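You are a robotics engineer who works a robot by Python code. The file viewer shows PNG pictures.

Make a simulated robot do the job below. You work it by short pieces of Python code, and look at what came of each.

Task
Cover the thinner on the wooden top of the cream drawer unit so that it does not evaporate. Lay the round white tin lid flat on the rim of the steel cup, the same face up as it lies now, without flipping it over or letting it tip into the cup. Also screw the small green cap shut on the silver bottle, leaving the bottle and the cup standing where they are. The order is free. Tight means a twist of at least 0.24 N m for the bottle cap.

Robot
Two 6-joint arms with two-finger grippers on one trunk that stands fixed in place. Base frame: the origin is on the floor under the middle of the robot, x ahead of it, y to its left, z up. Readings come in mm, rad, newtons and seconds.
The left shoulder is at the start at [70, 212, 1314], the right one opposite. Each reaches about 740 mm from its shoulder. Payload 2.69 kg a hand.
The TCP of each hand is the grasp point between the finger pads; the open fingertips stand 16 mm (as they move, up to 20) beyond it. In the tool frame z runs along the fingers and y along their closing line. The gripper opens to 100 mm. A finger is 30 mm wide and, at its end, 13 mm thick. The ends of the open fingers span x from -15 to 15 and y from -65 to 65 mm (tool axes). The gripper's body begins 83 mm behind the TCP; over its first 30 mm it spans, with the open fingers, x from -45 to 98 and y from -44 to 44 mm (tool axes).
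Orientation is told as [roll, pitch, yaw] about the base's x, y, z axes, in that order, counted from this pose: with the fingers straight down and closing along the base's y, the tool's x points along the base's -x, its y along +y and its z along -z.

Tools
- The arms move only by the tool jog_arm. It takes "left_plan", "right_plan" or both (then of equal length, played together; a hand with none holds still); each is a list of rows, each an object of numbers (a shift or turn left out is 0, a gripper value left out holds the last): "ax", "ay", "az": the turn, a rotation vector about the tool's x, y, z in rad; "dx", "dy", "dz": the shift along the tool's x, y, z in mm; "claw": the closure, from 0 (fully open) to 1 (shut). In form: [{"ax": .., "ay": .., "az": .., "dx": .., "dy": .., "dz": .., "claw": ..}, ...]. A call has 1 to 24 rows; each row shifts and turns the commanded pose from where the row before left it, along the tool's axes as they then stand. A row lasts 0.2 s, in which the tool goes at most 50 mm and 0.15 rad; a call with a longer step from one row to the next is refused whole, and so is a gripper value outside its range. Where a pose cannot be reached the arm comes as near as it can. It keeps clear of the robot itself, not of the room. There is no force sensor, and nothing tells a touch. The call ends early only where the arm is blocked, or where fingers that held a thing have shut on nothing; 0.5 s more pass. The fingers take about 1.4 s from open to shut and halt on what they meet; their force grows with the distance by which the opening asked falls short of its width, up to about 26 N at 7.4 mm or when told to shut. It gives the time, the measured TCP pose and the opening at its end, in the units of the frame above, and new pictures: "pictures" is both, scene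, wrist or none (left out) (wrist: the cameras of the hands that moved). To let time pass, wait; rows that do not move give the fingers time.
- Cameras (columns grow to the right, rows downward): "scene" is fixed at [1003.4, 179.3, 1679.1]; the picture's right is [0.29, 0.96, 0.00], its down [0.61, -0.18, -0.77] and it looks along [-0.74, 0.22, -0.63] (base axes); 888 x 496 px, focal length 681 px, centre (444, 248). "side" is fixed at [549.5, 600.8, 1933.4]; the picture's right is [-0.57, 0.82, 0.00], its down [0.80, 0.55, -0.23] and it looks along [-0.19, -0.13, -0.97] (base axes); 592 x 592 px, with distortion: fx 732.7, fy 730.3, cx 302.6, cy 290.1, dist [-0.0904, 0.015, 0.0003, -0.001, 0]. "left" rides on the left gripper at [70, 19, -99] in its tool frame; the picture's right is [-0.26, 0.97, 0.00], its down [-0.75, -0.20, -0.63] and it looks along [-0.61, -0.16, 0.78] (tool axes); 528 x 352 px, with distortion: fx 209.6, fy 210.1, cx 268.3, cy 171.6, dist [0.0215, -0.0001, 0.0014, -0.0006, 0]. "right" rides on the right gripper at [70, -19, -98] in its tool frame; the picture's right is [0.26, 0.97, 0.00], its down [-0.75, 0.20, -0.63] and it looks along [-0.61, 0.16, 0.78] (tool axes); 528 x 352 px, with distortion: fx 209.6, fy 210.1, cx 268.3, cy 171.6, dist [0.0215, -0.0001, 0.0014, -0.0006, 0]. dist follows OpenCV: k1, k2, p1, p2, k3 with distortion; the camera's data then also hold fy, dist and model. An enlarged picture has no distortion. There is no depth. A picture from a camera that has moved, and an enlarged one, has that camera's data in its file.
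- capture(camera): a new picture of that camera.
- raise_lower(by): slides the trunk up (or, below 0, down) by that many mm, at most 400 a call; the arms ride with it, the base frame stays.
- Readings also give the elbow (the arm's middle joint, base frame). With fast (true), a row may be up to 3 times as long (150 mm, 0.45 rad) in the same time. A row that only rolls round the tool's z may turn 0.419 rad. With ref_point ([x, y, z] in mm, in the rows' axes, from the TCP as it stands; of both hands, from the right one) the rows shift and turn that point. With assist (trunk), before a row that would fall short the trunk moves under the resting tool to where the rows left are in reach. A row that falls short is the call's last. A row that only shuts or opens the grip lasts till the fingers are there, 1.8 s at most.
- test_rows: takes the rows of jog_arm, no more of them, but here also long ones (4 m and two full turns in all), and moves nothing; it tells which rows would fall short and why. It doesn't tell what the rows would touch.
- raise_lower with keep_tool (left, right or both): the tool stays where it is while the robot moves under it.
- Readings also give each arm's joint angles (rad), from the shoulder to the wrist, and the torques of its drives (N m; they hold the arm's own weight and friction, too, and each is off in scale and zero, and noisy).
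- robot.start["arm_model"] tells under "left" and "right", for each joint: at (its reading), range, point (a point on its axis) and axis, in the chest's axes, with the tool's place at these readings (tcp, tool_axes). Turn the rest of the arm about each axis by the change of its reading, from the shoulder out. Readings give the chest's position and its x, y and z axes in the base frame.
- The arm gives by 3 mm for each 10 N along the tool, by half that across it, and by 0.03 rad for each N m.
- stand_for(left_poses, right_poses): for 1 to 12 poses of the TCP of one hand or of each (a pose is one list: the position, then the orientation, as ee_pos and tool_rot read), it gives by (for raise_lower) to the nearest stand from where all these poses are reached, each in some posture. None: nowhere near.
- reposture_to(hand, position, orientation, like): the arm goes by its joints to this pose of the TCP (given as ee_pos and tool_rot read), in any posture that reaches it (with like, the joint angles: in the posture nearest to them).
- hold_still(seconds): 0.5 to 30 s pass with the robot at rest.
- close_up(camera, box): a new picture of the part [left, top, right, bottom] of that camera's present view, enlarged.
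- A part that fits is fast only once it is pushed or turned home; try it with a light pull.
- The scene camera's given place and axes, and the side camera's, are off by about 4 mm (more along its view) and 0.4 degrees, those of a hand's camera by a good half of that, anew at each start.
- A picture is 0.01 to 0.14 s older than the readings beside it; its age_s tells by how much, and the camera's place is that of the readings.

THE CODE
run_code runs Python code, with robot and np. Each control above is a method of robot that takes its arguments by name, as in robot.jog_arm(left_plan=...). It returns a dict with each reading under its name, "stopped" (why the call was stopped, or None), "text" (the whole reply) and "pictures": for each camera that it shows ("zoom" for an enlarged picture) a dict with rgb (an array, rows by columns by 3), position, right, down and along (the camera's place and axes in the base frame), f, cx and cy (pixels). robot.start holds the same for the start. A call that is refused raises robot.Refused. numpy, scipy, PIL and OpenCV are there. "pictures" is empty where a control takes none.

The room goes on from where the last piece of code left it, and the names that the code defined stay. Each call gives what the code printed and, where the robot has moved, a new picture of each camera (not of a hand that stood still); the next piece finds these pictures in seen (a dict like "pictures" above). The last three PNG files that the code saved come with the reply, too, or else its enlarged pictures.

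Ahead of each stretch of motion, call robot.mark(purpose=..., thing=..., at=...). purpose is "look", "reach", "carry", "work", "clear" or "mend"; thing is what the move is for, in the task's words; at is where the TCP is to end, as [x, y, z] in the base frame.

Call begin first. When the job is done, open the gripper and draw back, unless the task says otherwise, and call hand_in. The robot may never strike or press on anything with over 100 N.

Request:
begin()

```text
The code runs in /workdir/runs/start0.
t: 0.0
left_ee_pos: [242.9, 698.5, 1188.5]
left_tool_rot: [0.002, 0.001, 0.001]
left_finger_gap: 100.3
left_joint angles: [0.012, 1.747, 0.0, 0.956, 1.707, -1.679, -0.604]
left_joint torques: [4.67, 14.82, 1.95, -1.93, -1.16, 0.1, 0.07]
left_elbow: [94.8, 496.0, 1364.2]
right_ee_pos: [522.3, 70.8, 1219.7]
right_tool_rot: [0.001, -0.002, 0.001]
right_finger_gap: 100.0
right_joint angles: [1.698, -0.08, 0.0, 0.403, -2.789, 1.953, -2.604]
right_joint torques: [16.3, 3.83, 0.78, 3.31, 0.97, -0.07, 0.01]
right_elbow: [350.5, -87.8, 1359.9]
trunk travel left (down, up): [-872.0, 68.0]
chest position: [1.1, 0.6, 1315.1]
chest axes: [[1.0, 0.0, -0.0001], [0.0, 1.0, -0.0003], [0.0001, 0.0003, 1.0]]
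at 0 s; pictures: scene, right, left, side
```

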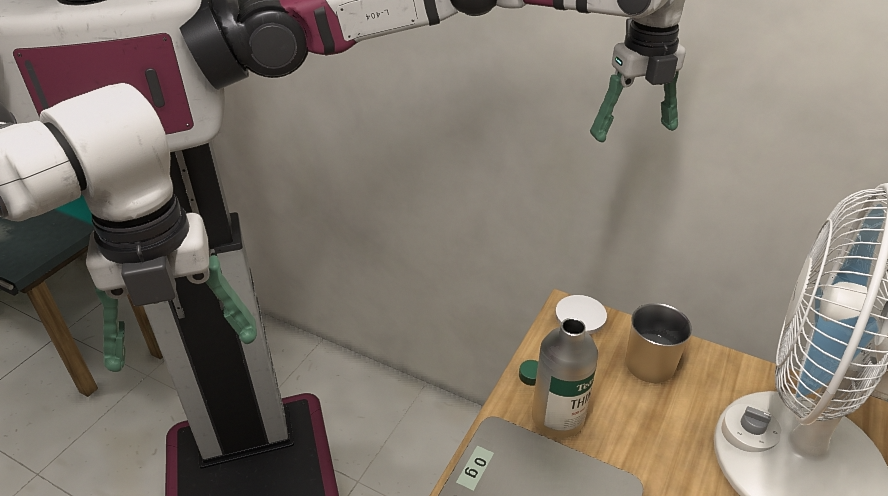

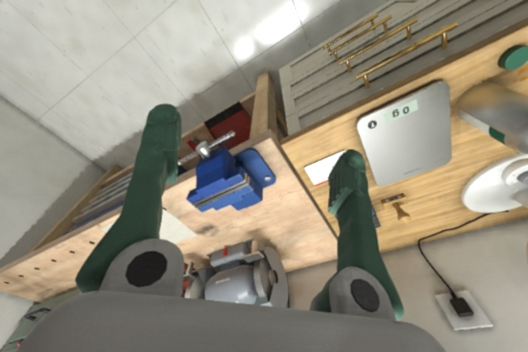

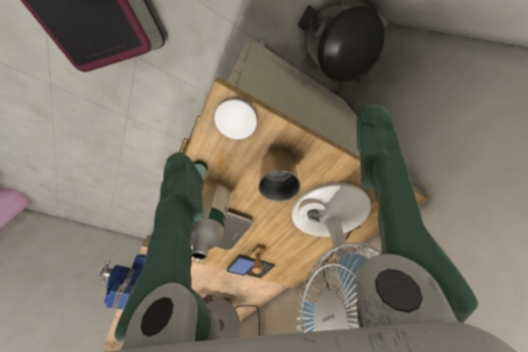

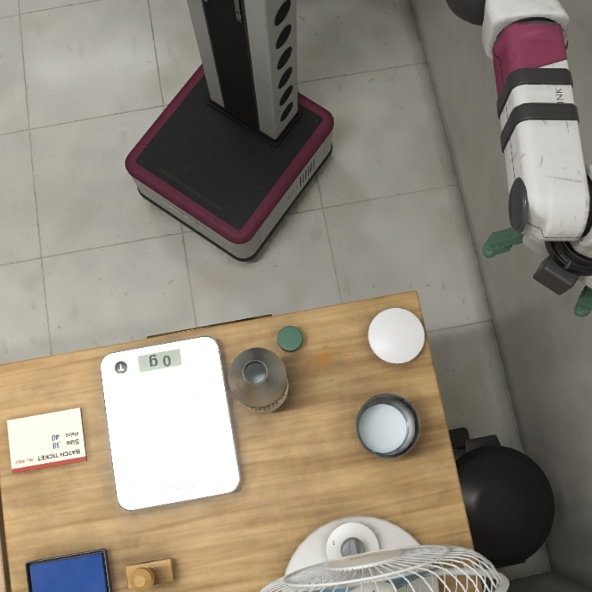

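```python
import json
print(robot.start.keys())
print(robot.start["text"])
print(json.dumps(robot.start["arm_model"], default=lambda o: np.asarray(o).tolist()))
for k,v in robot.start["pictures"].items():
    print(k,{a:b for a,b in v.items() if a!='rgb'})
z1=robot.close_up(camera="scene", box=[500,270,720,450])
z2=robot.close_up(camera="side", box=[220,290,440,470])
print({a:b for a,b in z1["pictures"]["zoom"].items() if a!='rgb'}, z1["pictures"]["zoom"]["rgb"].shape)
print({a:b for a,b in z2["pictures"]["zoom"].items() if a!='rgb'}, z2["pictures"]["zoom"]["rgb"].shape)
```

```text
dict_keys(['stopped', 'text', 't', 'left_ee_pos', 'left_tool_rot', 'left_finger_gap', 'left_joint angles', 'left_joint torques', 'left_elbow', 'right_ee_pos', 'right_tool_rot', 'right_finger_gap', 'right_joint angles', 'right_joint torques', 'right_elbow', 'trunk travel left (down, up)', 'chest position', 'chest axes', 'pictures', 'arm_model'])
t: 0.0
left_ee_pos: [242.9, 698.5, 1188.5]
left_tool_rot: [0.002, 0.001, 0.001]
left_finger_gap: 100.3
left_joint angles: [0.012, 1.747, 0.0, 0.956, 1.707, -1.679, -0.604]
left_joint torques: [4.67, 14.82, 1.95, -1.93, -1.16, 0.1, 0.07]
left_elbow: [94.8, 496.0, 1364.2]
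right_ee_pos: [522.3, 70.8, 1219.7]
right_tool_rot: [0.001, -0.002, 0.001]
right_finger_gap: 100.0
right_joint angles: [1.698, -0.08, 0.0, 0.403, -2.789, 1.953, -2.604]
right_joint torques: [16.3, 3.83, 0.78, 3.31, 0.97, -0.07, 0.01]
right_elbow: [350.5, -87.8, 1359.9]
trunk travel left (down, up): [-872.0, 68.0]
chest position: [1.1, 0.6, 1315.1]
chest axes: [[1.0, 0.0, -0.0001], [0.0, 1.0, -0.0003], [0.0001, 0.0003, 1.0]]
{"left": {"at": [0.01169, 1.74638, 0.0, 0.95714, 1.70763, -1.6797, -0.60388], "range": [[-1.15192, 2.96706], [-0.40143, 2.56563], [0.0, 0.0], [0.03491, 2.51327], [-2.86234, 2.86234], [-2.00713, 2.00713], [-3.00197, 3.00197]], "point": [[69.8, 147.6, 0.1], [70.0, 211.9, 0.1], [70.2, 296.8, 15.2], [98.0, 495.0, 50.8], [143.8, 559.7, 62.8], [242.4, 696.8, 80.5], [242.5, 696.9, 25.5]], "axis": [[0.0, -0.9553, -0.2958], [0.9999, -0.0035, 0.0113], [0.0, 0.0, 0.0], [0.0117, 0.1749, -0.9845], [-0.8183, -0.5642, -0.11], [0.5677, -0.8232, -0.001], [-0.0006, -0.0016, 1.0]], "slides": [false, false, false, false, false, false, false], "tcp": [242.6, 697.1, -124.5], "tool_axes": [[-1.0, 0.0002, -0.0006], [0.0002, 1.0, 0.0016], [0.0006, 0.0016, -1.0]]}, "right": {"at": [1.69803, -0.08116, 0.0, 0.4023, -2.78973, 1.9532, -2.6049], "range": [[-1.15192, 2.96706], [-0.40143, 2.56563], [0.0, 0.0], [0.03491, 2.51327], [-2.86234, 2.86234], [-2.00713, 2.00713], [-3.00197, 3.00197]], "point": [[69.8, -148.4, 0.0], [88.6, -206.3, 20.4], [168.1, -172.7, 20.7], [350.0, -86.0, 47.4], [423.2, -53.6, 51.5], [521.8, 71.2, 111.4], [521.8, 71.2, 56.4]], "axis": [[0.0, -0.9554, 0.2952], [0.127, -0.2929, -0.9477], [0.0, 0.0, 0.0], [0.3689, -0.8729, 0.3192], [0.7975, 0.4737, 0.3737], [-0.5109, 0.8597, 0.0006], [0.0003, 0.0008, -1.0]], "slides": [false, false, false, false, false, false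, false], "tcp": [521.8, 71.3, -93.6], "tool_axes": [[-1.0, 0.0005, -0.0003], [0.0005, 1.0, 0.0008], [0.0003, 0.0008, -1.0]]}}
scene {'position': array([1003.4,  179.3, 1679.1]), 'right': array([0.2863, 0.9581, 0.    ]), 'down': array([ 0.6071, -0.1814, -0.7736]), 'along': array([-0.7412,  0.2215, -0.6337]), 'f': 681.4, 'cx': 444.0, 'cy': 248.0, 'age_s': 0.048}
right {'position': array([ 450.9,   54. , 1319.5]), 'right': array([-2.573e-01,  9.663e-01, -8.000e-04]), 'down': array([0.7518, 0.2007, 0.6282]), 'along': array([ 0.6072,  0.1611, -0.7781]), 'f': 209.6, 'cx': 268.3, 'cy': 171.6, 'fy': 210.1, 'dist': array([ 0.0215, -0.0001,  0.0014, -0.0006,  0.    ]), 'model': 'radial', 'age_s': 0.019}
left {'position': array([ 172.9,  715.4, 1287.5]), 'right': array([0.2579, 0.9661, 0.0019]), 'down': array([ 0.75  , -0.2016,  0.6299]), 'along': array([ 0.609 , -0.1611, -0.7766]), 'f': 209.6, 'cx': 268.3, 'cy': 171.6, 'fy': 210.1, 'dist': array([ 0.0215, -0.0001,  0.0014, -0.0006,  0.    ]), 'model': 'radial', 'age_s': 0.043}
side {'position': array([ 549.5,  600.8, 1933.4]), 'right': array([-0.5669,  0.8238,  0.    ]), 'down': array([ 0.8013,  0.5515, -0.2319]), 'along': array([-0.1911, -0.1315, -0.9727]), 'f': 732.7, 'cx': 302.6, 'cy': 290.1, 'fy': 730.3, 'dist': array([-0.0904,  0.015 ,  0.0003, -0.001 ,  0.    ]), 'model': 'radial', 'age_s': 0.044}
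{'position': array([1003.4,  179.3, 1679.1]), 'right': array([0.2863, 0.9581, 0.    ]), 'down': array([ 0.6071, -0.1814, -0.7736]), 'along': array([-0.7412,  0.2215, -0.6337]), 'f': 1877.6, 'cx': -13.4, 'cy': -60.6, 'age_s': 0.048} (496, 888, 3)
{'position': array([ 549.5,  600.8, 1933.4]), 'right': array([-0.5669,  0.8238,  0.    ]), 'down': array([ 0.8013,  0.5515, -0.2319]), 'along': array([-0.1911, -0.1315, -0.9727]), 'f': 1956.3, 'cx': 221.6, 'cy': 53.0, 'age_s': 0.044} (592, 592, 3)
at 0 s; pictures: 002_zoom.png, 003_zoom.png
```

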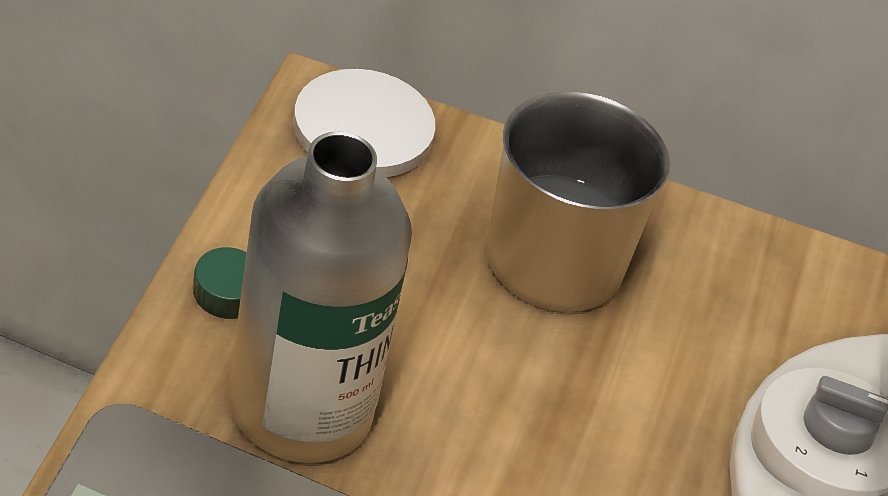

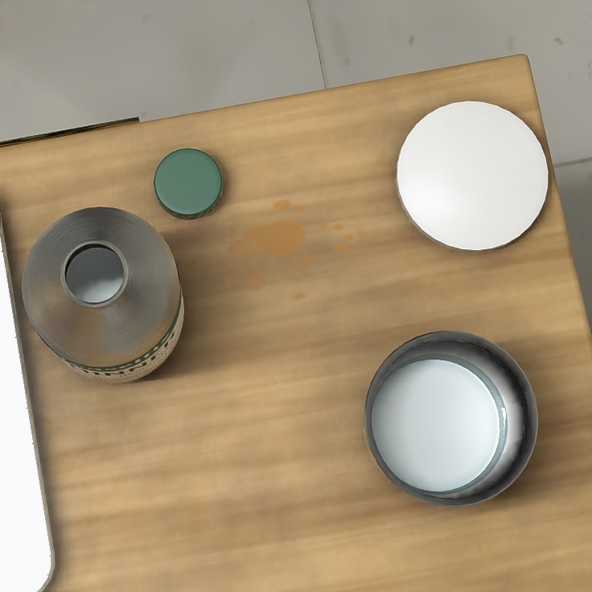

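```python
import cv2
from PIL import Image
from scipy.spatial.transform import Rotation as Rot
from scipy.optimize import least_squares
def ray(c,u,v):
    fy=c.get('fy',c['f'])
    if 'dist' in c and c['dist'] is not None:
        K=np.array([[c['f'],0,c['cx']],[0,fy,c['cy']],[0,0,1.]])
        x,y=cv2.undistortPoints(np.array([[[u,v]]],float),K,np.array(c['dist'],float))[0,0]
    else:
        x=(u-c['cx'])/c['f']; y=(v-c['cy'])/fy
    d=x*np.array(c['right'])+y*np.array(c['down'])+np.array(c['along'])
    return np.array(c['position'],float), d/np.linalg.norm(d)
def proj(c,P):
    P=np.atleast_2d(P)-np.array(c['position'])
    X=np.stack([P@np.array(c['right']),P@np.array(c['down']),P@np.array(c['along'])],1)
    x=X[:,0]/X[:,2]; y=X[:,1]/X[:,2]
    if 'dist' in c and c['dist'] is not None:
        k1,k2,p1,p2,k3=c['dist']; r2=x*x+y*y; s=1+k1*r2+k2*r2*r2+k3*r2**3
        x,y=x*s+2*p1*x*y+p2*(r2+2*x*x), y*s+p1*(r2+2*y*y)+2*p2*x*y
    return np.stack([c['cx']+c['f']*x,c['cy']+c.get('fy',c['f'])*y],1)
def tri(*rs):
    A=np.zeros((3,3));b=np.zeros(3)
    for o,d in rs:
        M=np.eye(3)-np.outer(d,d);A+=M;b+=M@o
    p=np.linalg.solve(A,b)
    return p,[round(float(np.linalg.norm(np.cross(p-o,d))),1) for o,d in rs]
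def onz(c,u,v,z):
    o,d=ray(c,u,v);return o+d*(z-o[2])/d[2]
np.set_printoptions(precision=3,suppress=True)
S=z1["pictures"]["zoom"];D=z2["pictures"]["zoom"];L0=robot.start["pictures"]["left"];R0=robot.start["pictures"]["right"]
print('lid',tri(ray(S,365,118),ray(D,473,175)), tri(ray(S,365,118),ray(D,473,175),ray(L0,235.5,118.5)))
print('cup',tri(ray(S,586,150),ray(D,451,417)), tri(ray(S,586,150),ray(D,451,417),ray(L0,279,186)))
print('bottle',tri(ray(S,342,156),ray(D,95,274)))
print('cap',tri(ray(S,225,272),ray(D,188,181)),tri(ray(S,225,272),ray(D,188,181),ray(R0,516,57)))
print('corner',tri(ray(S,290,52),ray(D,526,53)),tri(ray(S,290,52),ray(D,526,53),ray(L0,217,79)))
Z={}
for name,cam,box in [('s_lid','scene',[530,278,650,358]),('s_cup','scene',[600,290,730,390]),('s_bot','scene',[500,305,640,445]),('d_lid','side',[347,286,447,386]),('d_cup','side',[339,376,439,476]),('d_bot','side',[215,315,315,415])]:
    Z[name]=robot.close_up(camera=cam,box=box)["pictures"]["zoom"]
    Image.fromarray(Z[name]['rgb']).save(name+'.png')
    print(name,Z[name]['f'],Z[name]['rgb'].shape)
```

```text
lid (array([328.162, 609.131, 915.102]), [0.9, 0.9]) (array([326.165, 610.087, 911.694]), [1.3, 1.8, 1.0])
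cup (array([448.685, 663.291, 991.736]), [0.4, 0.4]) (array([447.605, 664.083, 989.381]), [0.9, 1.1, 0.7])
bottle (array([ 494.383,  495.564, 1081.774]), [1.0, 1.0])
cap (array([416.082, 486.998, 919.597]), [1.7, 1.7]) (array([415.544, 486.002, 912.134]), [5.4, 1.6, 5.4])
corner (array([253.207, 596.599, 903.618]), [0.9, 0.9]) (array([251.832, 598.888, 900.073]), [2.6, 1.9, 3.3])
s_lid 4224.5 (496, 888, 3)
s_cup 3379.6 (496, 888, 3)
s_bot 2414.0 (496, 888, 3)
d_lid 4302.4 (592, 592, 3)
d_cup 4255.5 (592, 592, 3)
d_bot 4302.4 (592, 592, 3)
at 0 s; pictures: d_lid.png, d_cup.png, d_bot.png
```

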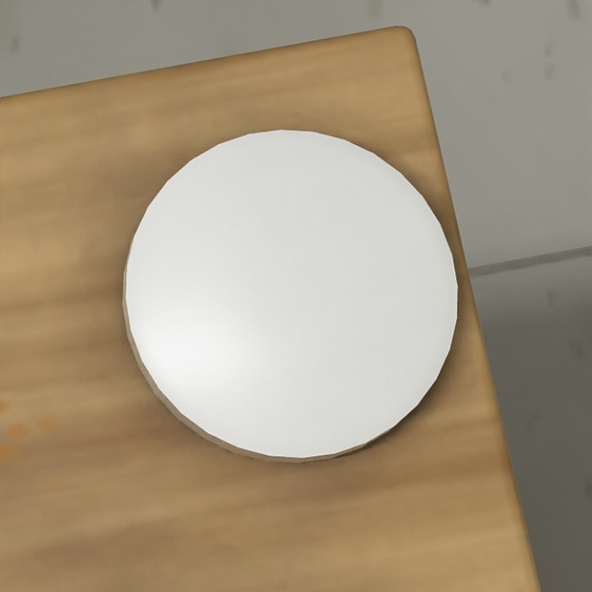

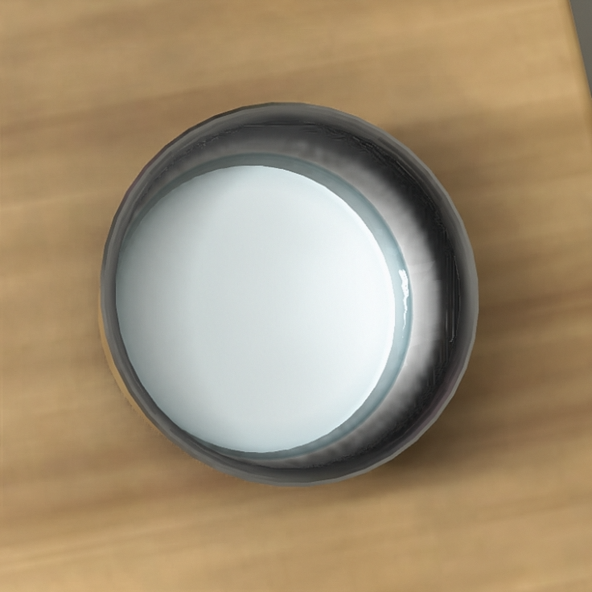

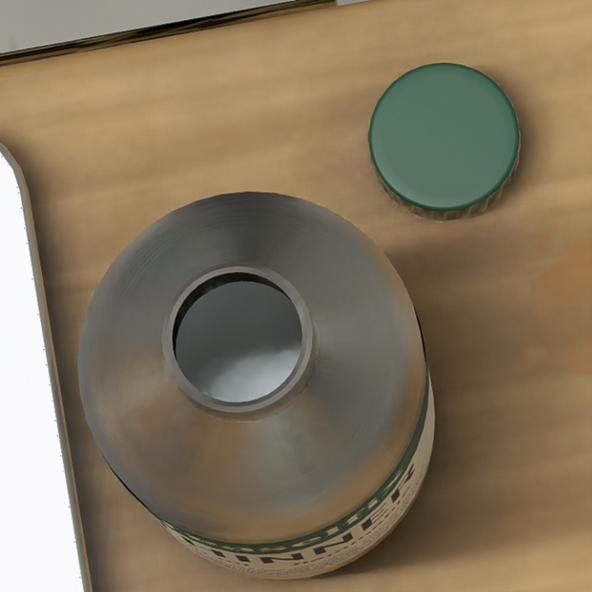

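View /workdir/runs/start0/s_lid.png

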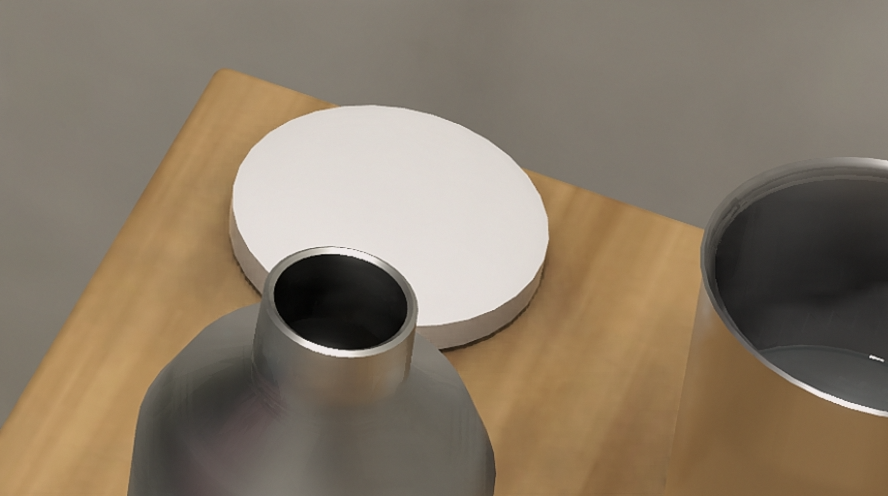

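View /workdir/runs/start0/s_cup.png

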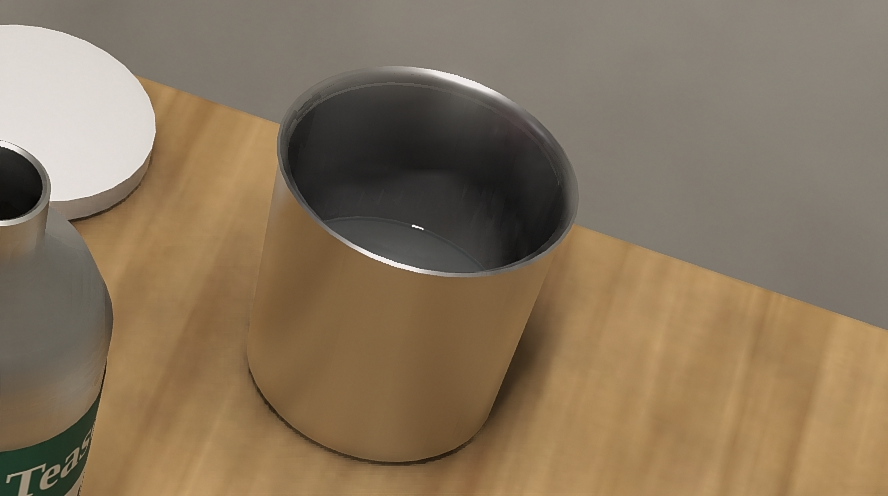

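View /workdir/runs/start0/s_bot.png

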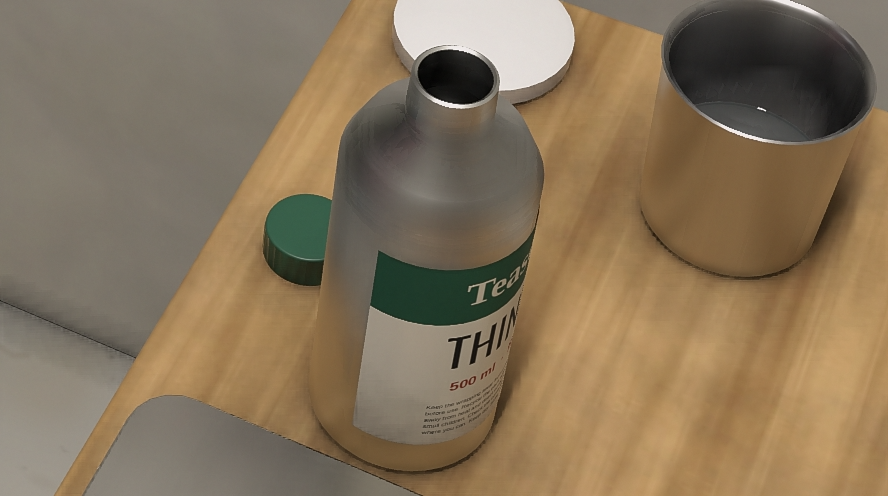

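```python
from scipy.ndimage import map_coordinates, gaussian_filter
def circ(c,r,n=180,a0=0,a1=2*np.pi):
    t=np.linspace(a0,a1,n,endpoint=False)
    return np.stack([c[0]+r*np.cos(t),c[1]+r*np.sin(t),np.full(n,c[2])],1)
def fitc(obs,x0,fix=None):
    # obs: list of (cam, pts)
    rays=[(np.array([ray(c,*p)[1] for p in pts]),np.array(c['position'])) for c,pts in obs]
    def res(x):
        x=x.copy()
        if fix:
            for k,v in fix.items(): x[k]=v
        out=[]
        for d,o in rays:
            P=o+d*((x[2]-o[2])/d[:,2])[:,None]
            out+=list(np.hypot(P[:,0]-x[0],P[:,1]-x[1])-x[3])
        return np.array(out)
    s=least_squares(res,np.array(x0,float),loss='soft_l1',f_scale=0.3)
    x=s.x
    if fix:
        for k,v in fix.items(): x[k]=v
    return x,round(float(np.std(s.fun)),2)
def draw(c,circs,name,scale=1,pts=None):
    im=c['rgb'].copy()
    if scale!=1: im=cv2.resize(im,None,fx=scale,fy=scale,interpolation=cv2.INTER_CUBIC)
    for x in circs:
        for u,v in proj(c,circ(x[:3],x[3],90)):
            cv2.circle(im,(int(round((u)*scale)),int(round((v)*scale))),1,(255,0,0),-1)
    if pts is not None:
        for u,v in pts: cv2.circle(im,(int(round(u*scale)),int(round(v*scale))),1,(0,255,0),-1)
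    Image.fromarray(im).save(name)
lid_d=[(290,129),(458,295),(295,458),(126,290),(175,176),(409,177),(410,410),(174,409)]
lid_s=[(370,104),(232,195),(549,232),(430,326),(480,314),(520,291),(280,126),(470,129),(520,169),(250,248)]
print('lid',fitc([(Z['d_lid'],lid_d),(Z['s_lid'],lid_s)],[328,609,915,40]))
cup_d=[(285,101),(478,295),(295,487),(101,290),(156,158),(423,158),(423,430),(156,429)]
cup_s=[(400,66),(277,145),(579,195),(460,277),(330,81),(500,88),(340,241),(540,257)]
print('cup',fitc([(Z['d_cup'],cup_d),(Z['s_cup'],cup_s)],[448,663,991,40]))
bot_d=[(238,265),(313,340),(238,414),(163,339),(185,286),(291,393)]
bot_s=[(330,246),(262,295),(418,308),(348,358)]
print('bot',fitc([(Z['d_bot'],bot_d),(Z['s_lid'],bot_s)],[494,495,1081,15]))
cap_d=[(444,63),(520,137),(444,211),(369,137)]
cap_s=[(305,194),(264,228),(305,260),(275,205),(277,250)]
print('cap',fitc([(Z['d_bot'],cap_d),(Z['s_bot'],cap_s)],[416,487,919,18]))
```

```text
lid (array([327.83 , 608.598, 916.654,  39.816]), 0.91)
cup (array([448.966, 663.375, 993.212,  41.182]), 0.73)
bot (array([ 494.821,  496.105, 1082.384,   14.984]), 0.69)
cap (array([416.735, 488.147, 919.48 ,  18.315]), 0.73)
at 0 s; pictures: none, as the robot has not moved
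```

```python
def edges(c,x,w=6,n=120,a0=0,a1=2*np.pi,sig=1.0,thr=3,mode='any'):
    im=gaussian_filter(c['rgb'].astype(float),(sig,sig,0))
    P=proj(c,circ(x[:3],x[3],n,a0,a1)); P2=proj(c,circ(x[:3],x[3],n,a0+1e-3,a1+1e-3)); C=proj(c,np.array(x[:3]))[0]
    out=[]
    for p,p2 in zip(P,P2):
        t=p2-p;nn=np.array([t[1],-t[0]]);nn/=np.linalg.norm(nn)
        if nn@(p-C)<0: nn=-nn
        s=np.arange(-w,w+.01,0.25); q=p+s[:,None]*nn
        if q.min()<1 or q[:,0].max()>im.shape[1]-2 or q[:,1].max()>im.shape[0]-2: continue
        val=np.stack([map_coordinates(im[...,k],[q[:,1],q[:,0]],order=1) for k in range(3)],1)
        val=gaussian_filter(val,(2,0),mode='nearest')
        dv=np.gradient(val,0.25,axis=0)
        if mode=='any': g=np.linalg.norm(dv,axis=1)
        elif mode=='fall': g=-dv.sum(1)
        elif mode=='rise': g=dv.sum(1)
        else: g=dv@np.array(mode)
        i=np.argmax(g)
        if g[i]>thr and 0<i<len(s)-1: out.append(q[i])
    return np.array(out)
def refine(cams,x0,modes,ws=(8,4,3),fix=None):
    x=np.array(x0,float)
    # per-camera fit (fixed z) then joint
    obs=[]
    for c,m in zip(cams,modes):
        xc=x.copy()
        for w in ws:
            e=edges(c,xc,w,mode=m); xc,s=fitc([(c,e)],xc,{2:x[2]})
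        print('   cam',xc,s,len(e)); obs.append((c,e))
    x,s=fitc(obs,x,fix); print(x,s)
    return x,obs
lid,ol=refine([Z['d_lid'],Z['s_lid']],[327.8,608.6,916,39.8],['fall','fall'])
cup,oc=refine([Z['d_cup'],Z['s_cup']],[449,663.4,993,41.2],[(1,0,-1),'any'])
bot,ob=refine([Z['d_bot'],Z['s_lid']],[494.8,496.1,1082.4,13.],['rise','rise'])
cap,oa=refine([Z['d_bot'],Z['s_bot']],[416.7,488.1,919.5,18.2],[(1,0,-1),'any'])
draw(Z['s_cup'],[cup],'a.png',pts=oc[1][1]);draw(Z['d_cup'],[cup],'b.png',pts=oc[0][1]);draw(Z['s_lid'],[lid,bot],'c.png',pts=np.vstack([ol[1][1],ob[1][1]]))
```

```text
cam [329.01  609.576 916.     39.725] 0.07 120
   cam [326.991 608.407 916.     39.909] 0.12 103
[328.695 608.886 917.163  39.683] 0.82
   cam [449.337 663.648 993.     41.156] 0.05 120
   cam [448.066 663.536 993.     40.3  ] 0.48 120
[449.205 663.369 993.797  40.82 ] 0.65
   cam [ 495.098  496.217 1082.4     13.196] 0.23 119
   cam [ 494.201  494.848 1082.4     12.992] 0.11 120
[ 494.525  495.452 1082.272   13.004] 0.61
   cam [417.474 488.529 919.5    17.887] 0.04 120
   cam [415.715 487.577 919.5    17.754] 0.3 79
[417.443 488.426 920.615  17.994] 0.61
at 0 s; pictures: a.png, b.png, c.png
```

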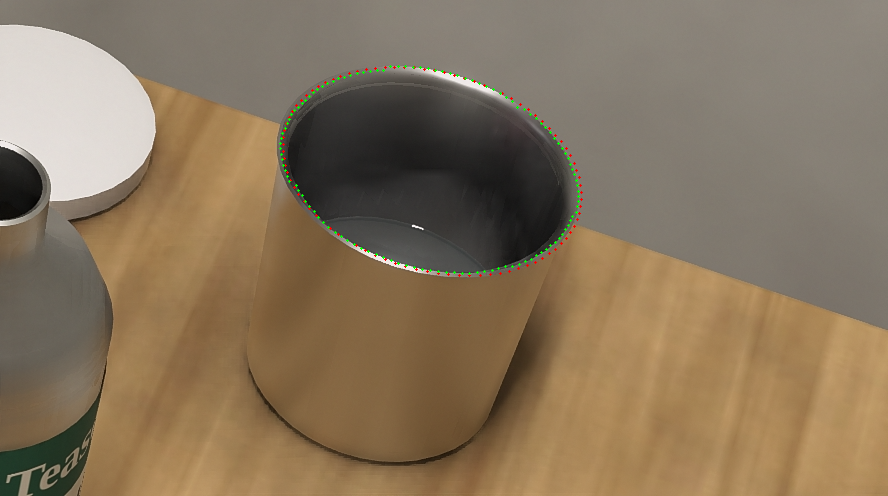

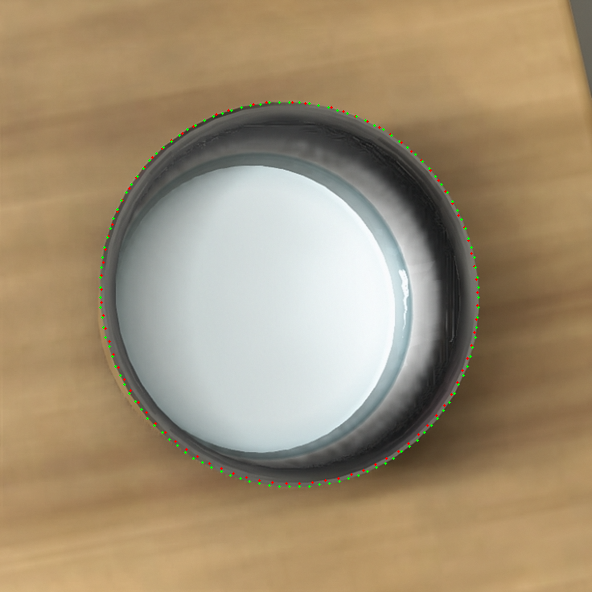

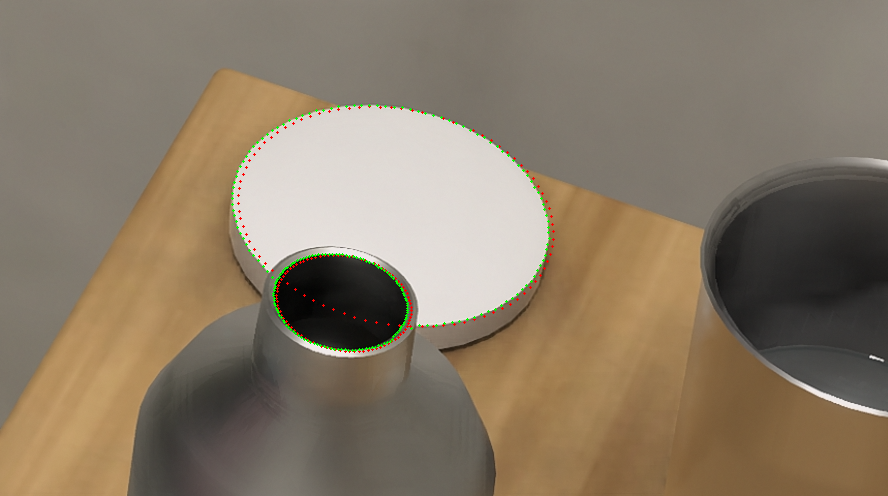

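```python
Sc=robot.start["pictures"]["scene"];Sd=robot.start["pictures"]["side"]
for name,cam,box in [('s_lf','scene',[560,30,720,150]),('s_rf','scene',[70,230,290,380]),('d_lf','side',[472,210,592,330])]:
    Z[name]=robot.close_up(camera=cam,box=box)["pictures"]["zoom"]
    Image.fromarray(Z[name]['rgb']).save(name+'.png')
print('wall',onz(Sd,411,0,0),onz(Sd,490,310,0),onz(Sc,270,315,0),onz(Sc,480,405,0))
print('fan knob',tri(ray(Sc,756,418),ray(Sd,352,546),ray(L0,315,215)))
# heights from bottom edges in the scene camera
def zfit(c,pts,x,r):
    return fitc([(c,pts)],[x[0],x[1],905,r],{0:x[0],1:x[1],3:r})
print('lid bottom',zfit(Z['s_lid'],[(450,349),(500,330),(530,299),(245,275)],[326.99,608.41],39.9))
print('cap bottom',zfit(Z['s_bot'],[(305,286),(280,279),(268,266)],[415.7,487.6],18))
print('cup bottom',fitc([(Z['s_cup'],[(400,463),(300,436),(255,385),(470,441),(350,457)])],[448.2,662.8,905,37],{0:448.2,1:662.8}))
print('bottle bottom',fitc([(Z['s_bot'],[(410,471),(460,461),(485,440),(340,450),(318,425)])],[494.2,494.85,905,37],{0:494.2,1:494.85}))
for yaw in [0.8,1.05]:
    for z in [1000,1030]:
        try: print(yaw,z,robot.stand_for(right_poses=[[485,480,z,0,-1.5,yaw]])['text'])
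        except Exception as e: print(e)
```

```text
wall [-770.934   94.378    0.   ] [-72.784 789.879   0.   ] [-781.799   82.321    0.   ] [-208.848  655.608    0.   ]
fan knob (array([600.001, 718.049, 951.746]), [1.9, 5.3, 3.7])
lid bottom (array([326.99 , 608.41 , 906.263,  39.9  ]), 0.16)
cap bottom (array([415.7  , 487.6  , 903.574,  18.   ]), 0.3)
cup bottom (array([448.2  , 662.8  , 907.289,  35.751]), 0.3)
bottle bottom (array([494.2  , 494.85 , 907.831,  36.671]), 0.6)
0.8 1000 by: None
0.8 1030 by: None
1.05 1000 by: None
1.05 1030 by: None
at 0 s; pictures: scene, side, s_lf.png, s_rf.png, d_lf.png
```

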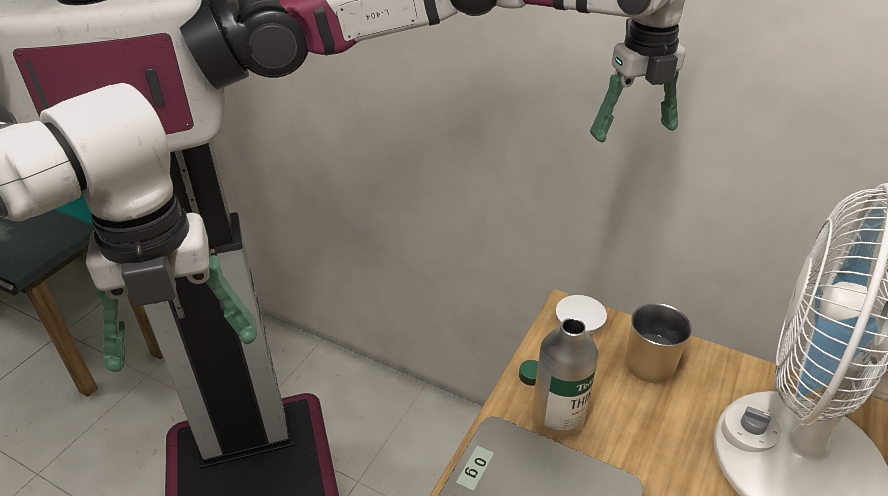

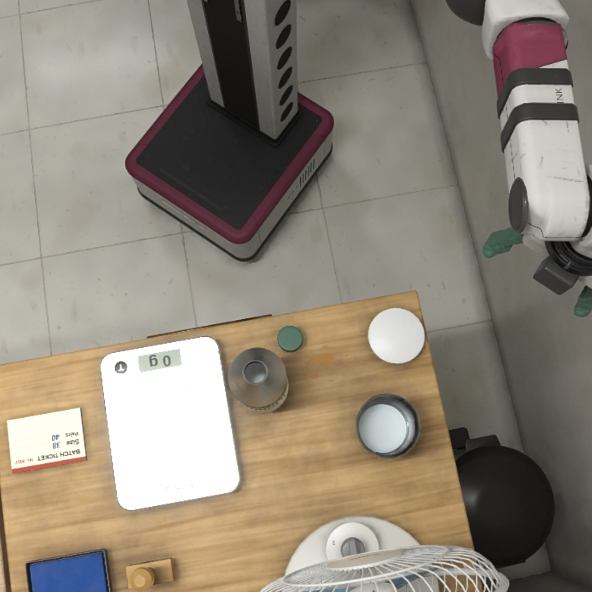

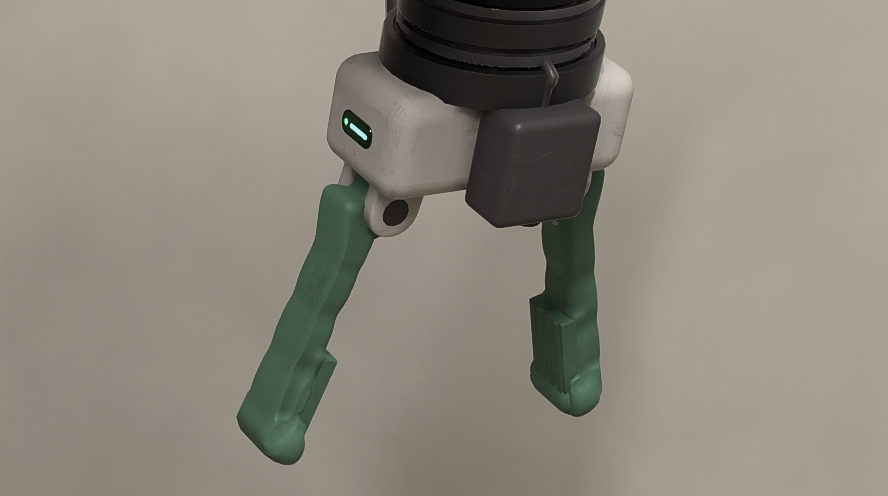

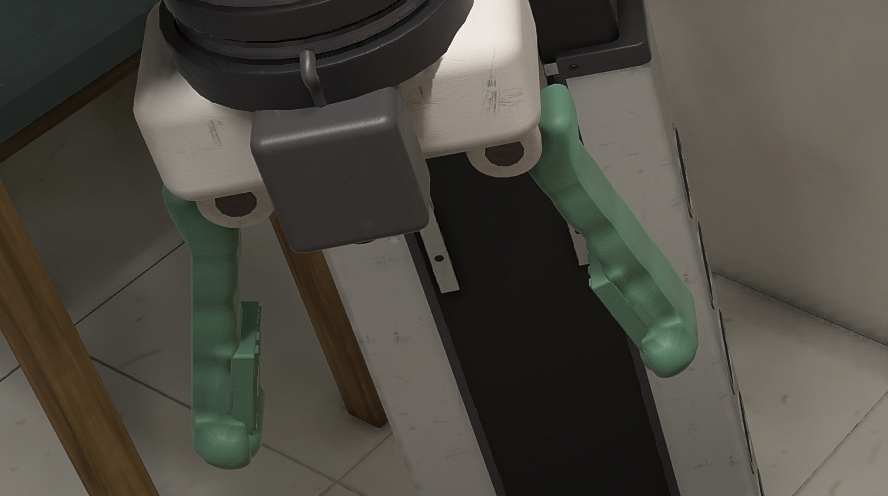

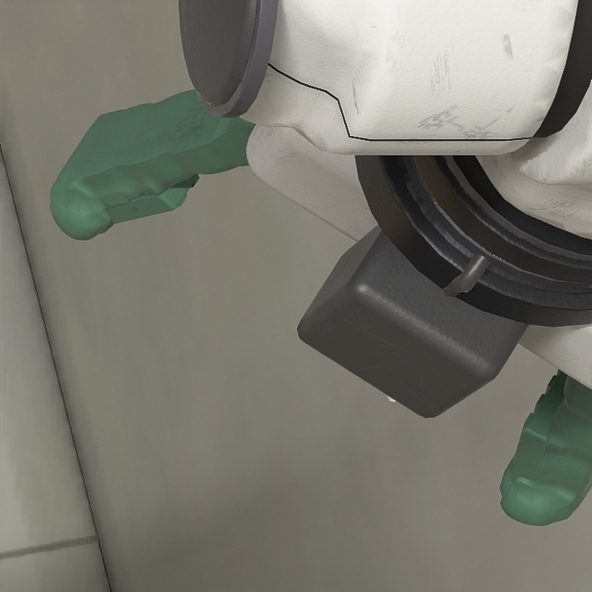

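```python
for name,cam,box in [('l_f1','left',[120,140,260,260]),('l_f2','left',[310,95,450,215]),('s_tip','scene',[580,85,690,150])]:
    Z[name]=robot.close_up(camera=cam,box=box)["pictures"]["zoom"]
    Image.fromarray(Z[name]['rgb']).save(name+'.png')
T0=np.array(robot.start['left_ee_pos'])
for nm,a,b in [('ballR',(288,447),(80,210)),('ballL',(582,398),(535,495)),('heelR',(238,417),(101,115)),('padtopR',(336,362),(180,208))]:
    p,e=tri(ray(Z['s_lf'],*a),ray(Z['d_lf'],*b));print(nm,p-T0,e)
```

```text
ballR [ 11.598 -59.505  -3.244] [0.8, 0.8]
ballL [10.797 55.717 -3.06 ] [1.0, 1.0]
heelR [ -9.943 -67.537  -2.159] [1.3, 1.3]
padtopR [  9.88  -44.362  25.856] [1.8, 1.8]
at 0 s; pictures: l_f1.png, l_f2.png, s_tip.png
```

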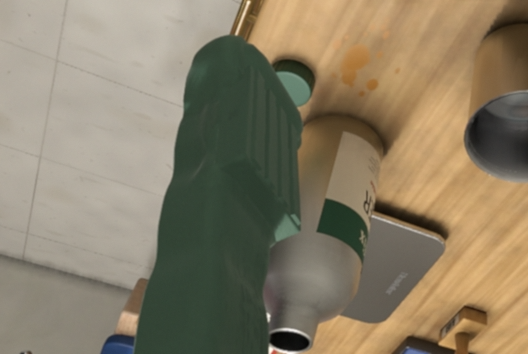

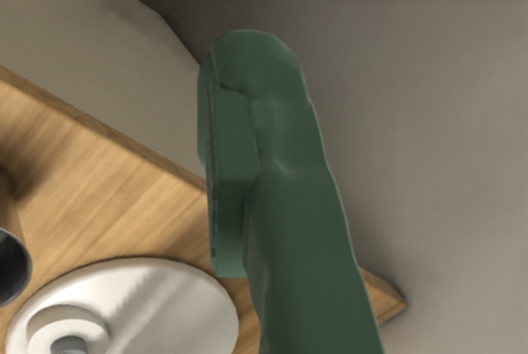

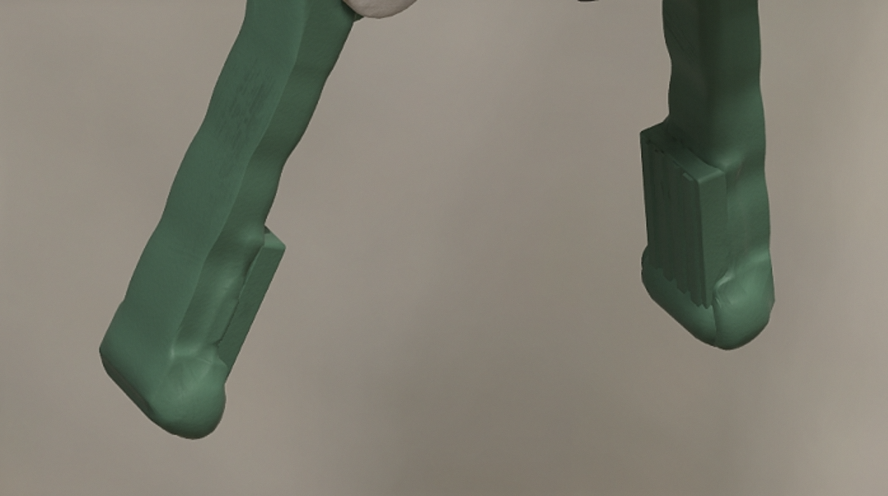

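```python
for nm,a,b in [('box low R',(500,227),(300,332)),('box low L',(582,217),(428,417)),('box top R',(517,120),(355,290)),('box top L',(597,110),(492,378)),('body low R',(397,195),(252,160))]:
    p,e=tri(ray(Z['s_lf'],*a),ray(Z['d_lf'],*b));print(nm,p-T0,e)
# bottle profile from silhouette in scene cam
def prof(c,u,v,ax):
    o,d=ray(c,u,v); t=((np.array(ax)-o[:2])@d[:2])/(d[:2]@d[:2]); p=o+t*d
    return round(float(np.linalg.norm(p[:2]-ax)),1),round(float(p[2]),1)
for uv in [(544,175),(541,150),(528,122),(505,98),(497,95),(338,145),(348,120),(372,95),(405,80),(311,395),(499,410)]:
    print(uv,prof(Z['s_bot'],*uv,[494.2,494.85]))
draw(Z['s_bot'],[[494.2,494.85,1082.4,15],[494.2,494.85,1063,15],[494.2,494.85,1038,37],[494.2,494.85,907,37]],'a.png')
Z['s_rg']=robot.close_up(camera='scene',box=[0,70,330,380])["pictures"]["zoom"];Image.fromarray(Z['s_rg']['rgb']).save('b.png')
Z['s_lg']=robot.close_up(camera='scene',box=[560,0,720,100])["pictures"]["zoom"];Image.fromarray(Z['s_lg']['rgb']).save('c.png')
```

```text
box low R [ 44.402 -16.362  87.92 ] [0.8, 0.8]
box low L [45.098 12.66  87.751] [0.7, 0.7]
box top R [ 45.291 -17.493 123.959] [2.1, 2.1]
box top L [ 45.096  11.308 123.475] [2.4, 2.4]
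body low R [ 21.701 -41.82   92.147] [0.4, 0.4]
(544, 175) (35.5, 1045.1)
(541, 150) (32.8, 1056.8)
(528, 122) (26.6, 1068.5)
(505, 98) (17.6, 1077.1)
(497, 95) (14.8, 1077.7)
(338, 145) (36.3, 1040.0)
(348, 120) (34.0, 1053.3)
(372, 95) (27.0, 1067.1)
(405, 80) (16.6, 1076.6)
(311, 395) (34.1, 896.5)
(499, 410) (37.3, 912.6)
at 0 s; pictures: a.png, b.png, c.png
```

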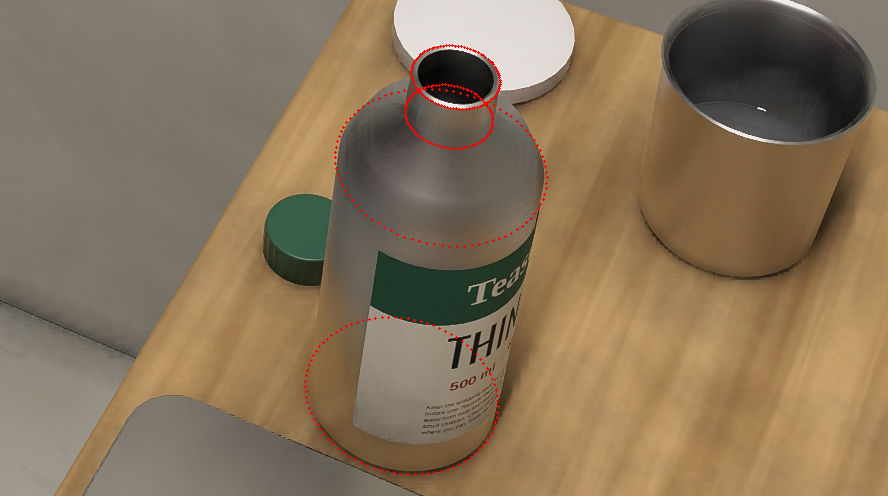

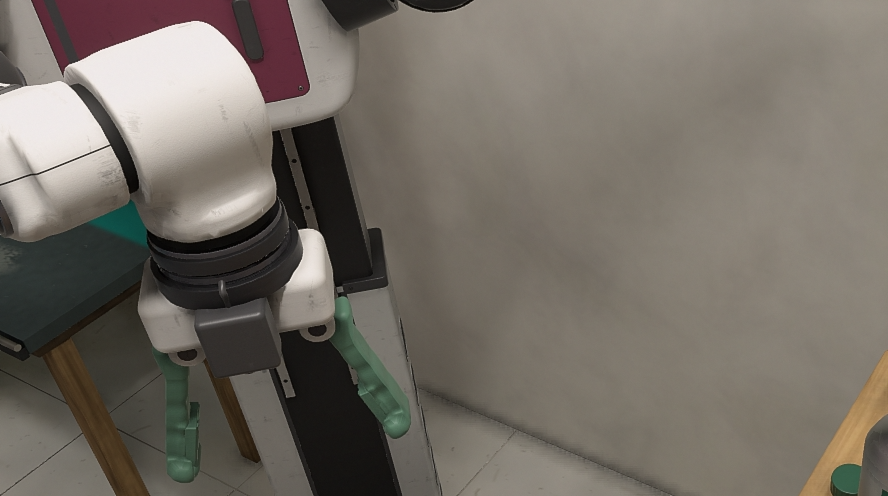

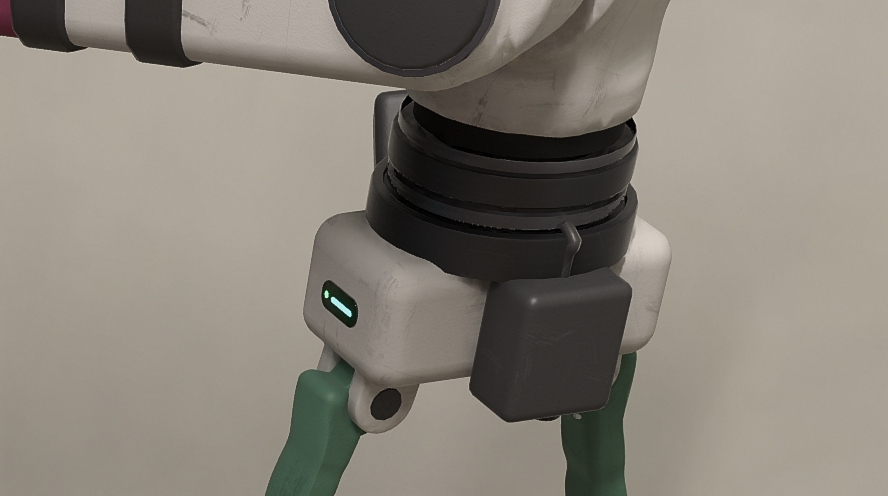

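```python
AM=robot.start['arm_model']['left']
R00=np.diag([-1.,1,-1])
def rpy2R(r): return Rot.from_euler('xyz',r).as_matrix()@R00
def R2rpy(R): return Rot.from_matrix(R@R00).as_euler('xyz')
def fk(q):
    R=np.eye(3);t=np.zeros(3)
    for i in range(7):
        a=np.array(AM['axis'][i],float)
        if not a.any(): continue
        a/=np.linalg.norm(a);p=np.array(AM['point'][i],float)
        Ri=Rot.from_rotvec(a*(q[i]-AM['at'][i])).as_matrix()
        t=t+R@(p-Ri@p);R=R@Ri
    return R@np.array(AM['tcp'])+t, R@np.array(AM['tool_axes']).T
idx=[0,1,3,4,5,6]
def ik(p,R,chest,q0):
    lo=np.array(AM['range'])[idx,0];hi=np.array(AM['range'])[idx,1]
    def res(x):
        q=np.zeros(7);q[idx]=x;pp,RR=fk(q)
        return np.r_[pp+chest-p,200*Rot.from_matrix(RR@R.T).as_rotvec()]
    s=least_squares(res,np.clip(np.array(q0)[idx],lo+1e-4,hi-1e-4),bounds=(lo,hi))
    q=np.zeros(7);q[idx]=s.x
    return q,round(float(np.linalg.norm(s.fun)),2)
q0=np.array(AM['at'])
for cz in [1315,1250,1200,1150]:
    for tilt in [14,16,18,20,25]:
        q,e=ik(np.array([452,667,1002.]),rpy2R([0,-np.radians(tilt),np.radians(50)]),np.array([1.1,.6,cz]),q0)
        print(cz,tilt,q,e)
for tilt in [0,14,16,18,20,25]:
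    r=robot.stand_for(left_poses=[[452,667,1002,0,-np.radians(tilt),np.radians(50)],[452,667,1030,0,-np.radians(tilt),np.radians(50)],[331,613,922,0,-np.radians(tilt),np.radians(50)],[494,495,1085,0,0,1.5],[494,495,1120,0,0,1.5],[405,487,922,0,0,1.6]])
    print(tilt,r['text'])
```

```text
1315 14 [ 0.815  0.938  0.     0.352  0.621 -1.206  0.223] 11.41
1315 16 [ 0.812  0.936  0.     0.35   0.617 -1.182  0.226] 6.8
1315 18 [ 0.809  0.933  0.     0.349  0.612 -1.158  0.228] 2.23
1315 20 [ 0.683  0.941  0.     0.563  0.639 -1.208  0.325] 0.0
1315 25 [ 0.497  0.953  0.     0.853  0.643 -1.202  0.484] 0.0
1250 14 [ 0.936  1.007  0.     0.353  0.585 -1.361  0.201] 3.56
1250 16 [ 0.834  1.017  0.     0.519  0.631 -1.401  0.27 ] 0.0
1250 18 [ 0.71   1.034  0.     0.716  0.682 -1.43   0.363] 0.0
1250 20 [ 0.631  1.045  0.     0.835  0.707 -1.426  0.427] 0.0
1250 25 [ 0.487  1.067  0.     1.036  0.721 -1.378  0.549] 0.0
1200 14 [ 1.039  1.052  0.     0.349  0.54  -1.465  0.184] 1.5
1200 16 [ 0.862  1.076  0.     0.632  0.644 -1.544  0.301] 0.0
1200 18 [ 0.759  1.095  0.     0.788  0.699 -1.556  0.379] 0.0
1200 20 [ 0.682  1.111  0.     0.898  0.732 -1.546  0.439] 0.0
1200 25 [ 0.533  1.144  0.     1.096  0.771 -1.49   0.562] 0.0
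1150 14 [ 1.152  1.089  0.     0.341  0.479 -1.554  0.166] 2.76
1150 16 [ 1.004  1.11   0.     0.573  0.579 -1.626  0.255] 0.0
1150 18 [ 0.88   1.135  0.     0.759  0.662 -1.654  0.343] 0.0
1150 20 [ 0.793  1.156  0.     0.882  0.714 -1.651  0.409] 0.0
1150 25 [ 0.627  1.201  0.     1.098  0.79  -1.597  0.542] 0.0
0 by: None
14 by: None
16 by: None
18 by: None
20 by: None
25 by: None
at 0 s; pictures: scene, side
```

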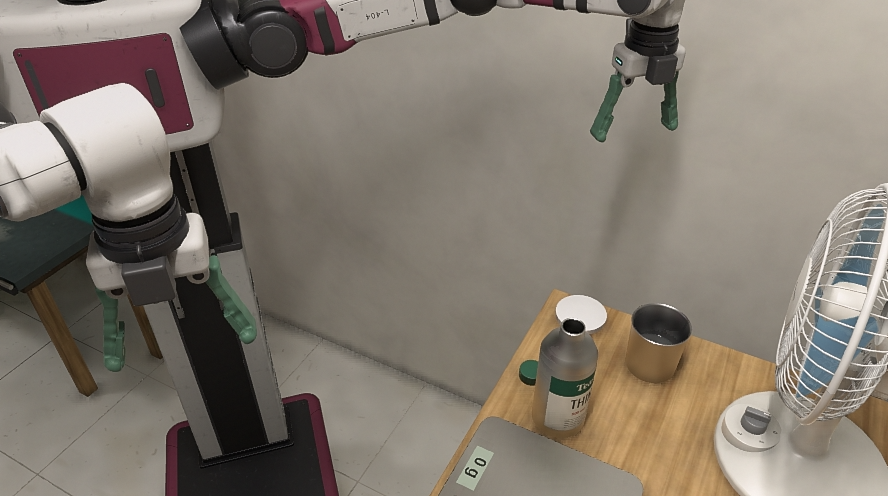

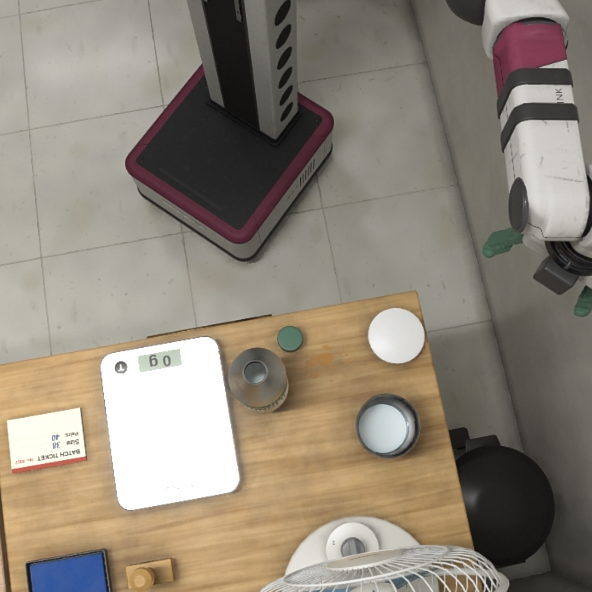

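```python
t=np.radians(18);y=np.radians(50)
poses=[[452,667,1002,0,-t,y],[452,667,1030,0,-t,y],[331,613,922,0,-t,y],[494,495,1085,0,0,1.5],[494,495,1120,0,0,1.5],[405,487,922,0,0,1.6],[405,487,1120,0,0,1.6]]
for p in poses:
    print(p[:3],robot.stand_for(left_poses=[p])['text'])
    for cz in [1315,1280,1250,1220]:
        print('    ',cz,*ik(np.array(p[:3],float),rpy2R(p[3:]),np.array([1.1,.6,cz]),q0))
```

```text
[452, 667, 1002] by: None
     1315 [ 0.809  0.933  0.     0.349  0.612 -1.158  0.228] 2.23
     1280 [ 0.724  0.989  0.     0.604  0.655 -1.332  0.323] 0.0
     1250 [ 0.71   1.034  0.     0.716  0.682 -1.43   0.363] 0.0
     1220 [ 0.731  1.073  0.     0.772  0.697 -1.509  0.378] 0.0
[452, 667, 1030] by: None
     1315 [ 0.737  0.977  0.     0.561  0.646 -1.303  0.307] 0.0
     1280 [ 0.71   1.031  0.     0.711  0.681 -1.424  0.361] 0.0
     1250 [ 0.729  1.07   0.     0.769  0.696 -1.504  0.378] 0.0
     1220 [ 0.773  1.103  0.     0.79   0.697 -1.573  0.376] 0.0
[331, 613, 922] by: -100.0
     1315 [-0.113  1.001  0.     1.453  0.79  -1.173  0.802] 0.0
     1280 [-0.166  1.118  0.     1.564  0.879 -1.201  0.882] 0.0
     1250 [-0.215  1.236  0.     1.642  0.971 -1.196  0.949] 0.0
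     1220 [-0.274  1.374  0.     1.705  1.079 -1.157  1.013] 0.0
[494, 495, 1085] by: 0.0
     1315 [ 0.79   0.82   0.     1.098  0.703 -1.989  1.378] 0.0
     1280 [ 0.884  0.847  0.     1.013  0.698 -2.007  1.335] 12.23
     1250 [ 1.106  0.828  0.     0.701  0.55  -2.007  1.193] 20.32
     1220 [ 0.763  1.035  0.     1.347  1.017 -2.007  1.543] 38.47
[494, 495, 1120] by: 0.0
     1315 [ 0.884  0.847  0.     1.013  0.698 -2.007  1.335] 12.23
     1280 [ 1.135  0.828  0.     0.664  0.532 -2.007  1.178] 20.87
     1250 [ 0.757  1.051  0.     1.368  1.042 -2.007  1.559] 40.09
     1220 [ 0.749  1.134  0.     1.45   1.157 -2.007  1.632] 49.05
[405, 487, 922] by: -200.0
     1315 [ 0.272  0.738  0.     1.382  0.725 -1.691  1.553] 0.0
     1280 [ 0.267  0.81   0.     1.495  0.808 -1.774  1.625] 0.0
     1250 [ 0.272  0.878  0.     1.575  0.89  -1.833  1.686] 0.0
     1220 [ 0.285  0.95   0.     1.639  0.979 -1.881  1.745] 0.0
[405, 487, 1120] by: 0.0
     1315 [ 0.394  1.193  0.     1.746  1.287 -2.002  1.903] 0.0
     1280 [ 0.432  1.285  0.     1.761  1.398 -2.007  1.94 ] 3.73
     1250 [ 0.468  1.361  0.     1.767  1.485 -2.007  1.963] 8.02
     1220 [ 0.507  1.433  0.     1.766  1.564 -2.007  1.978] 13.25
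at 0 s; pictures: scene, side
```

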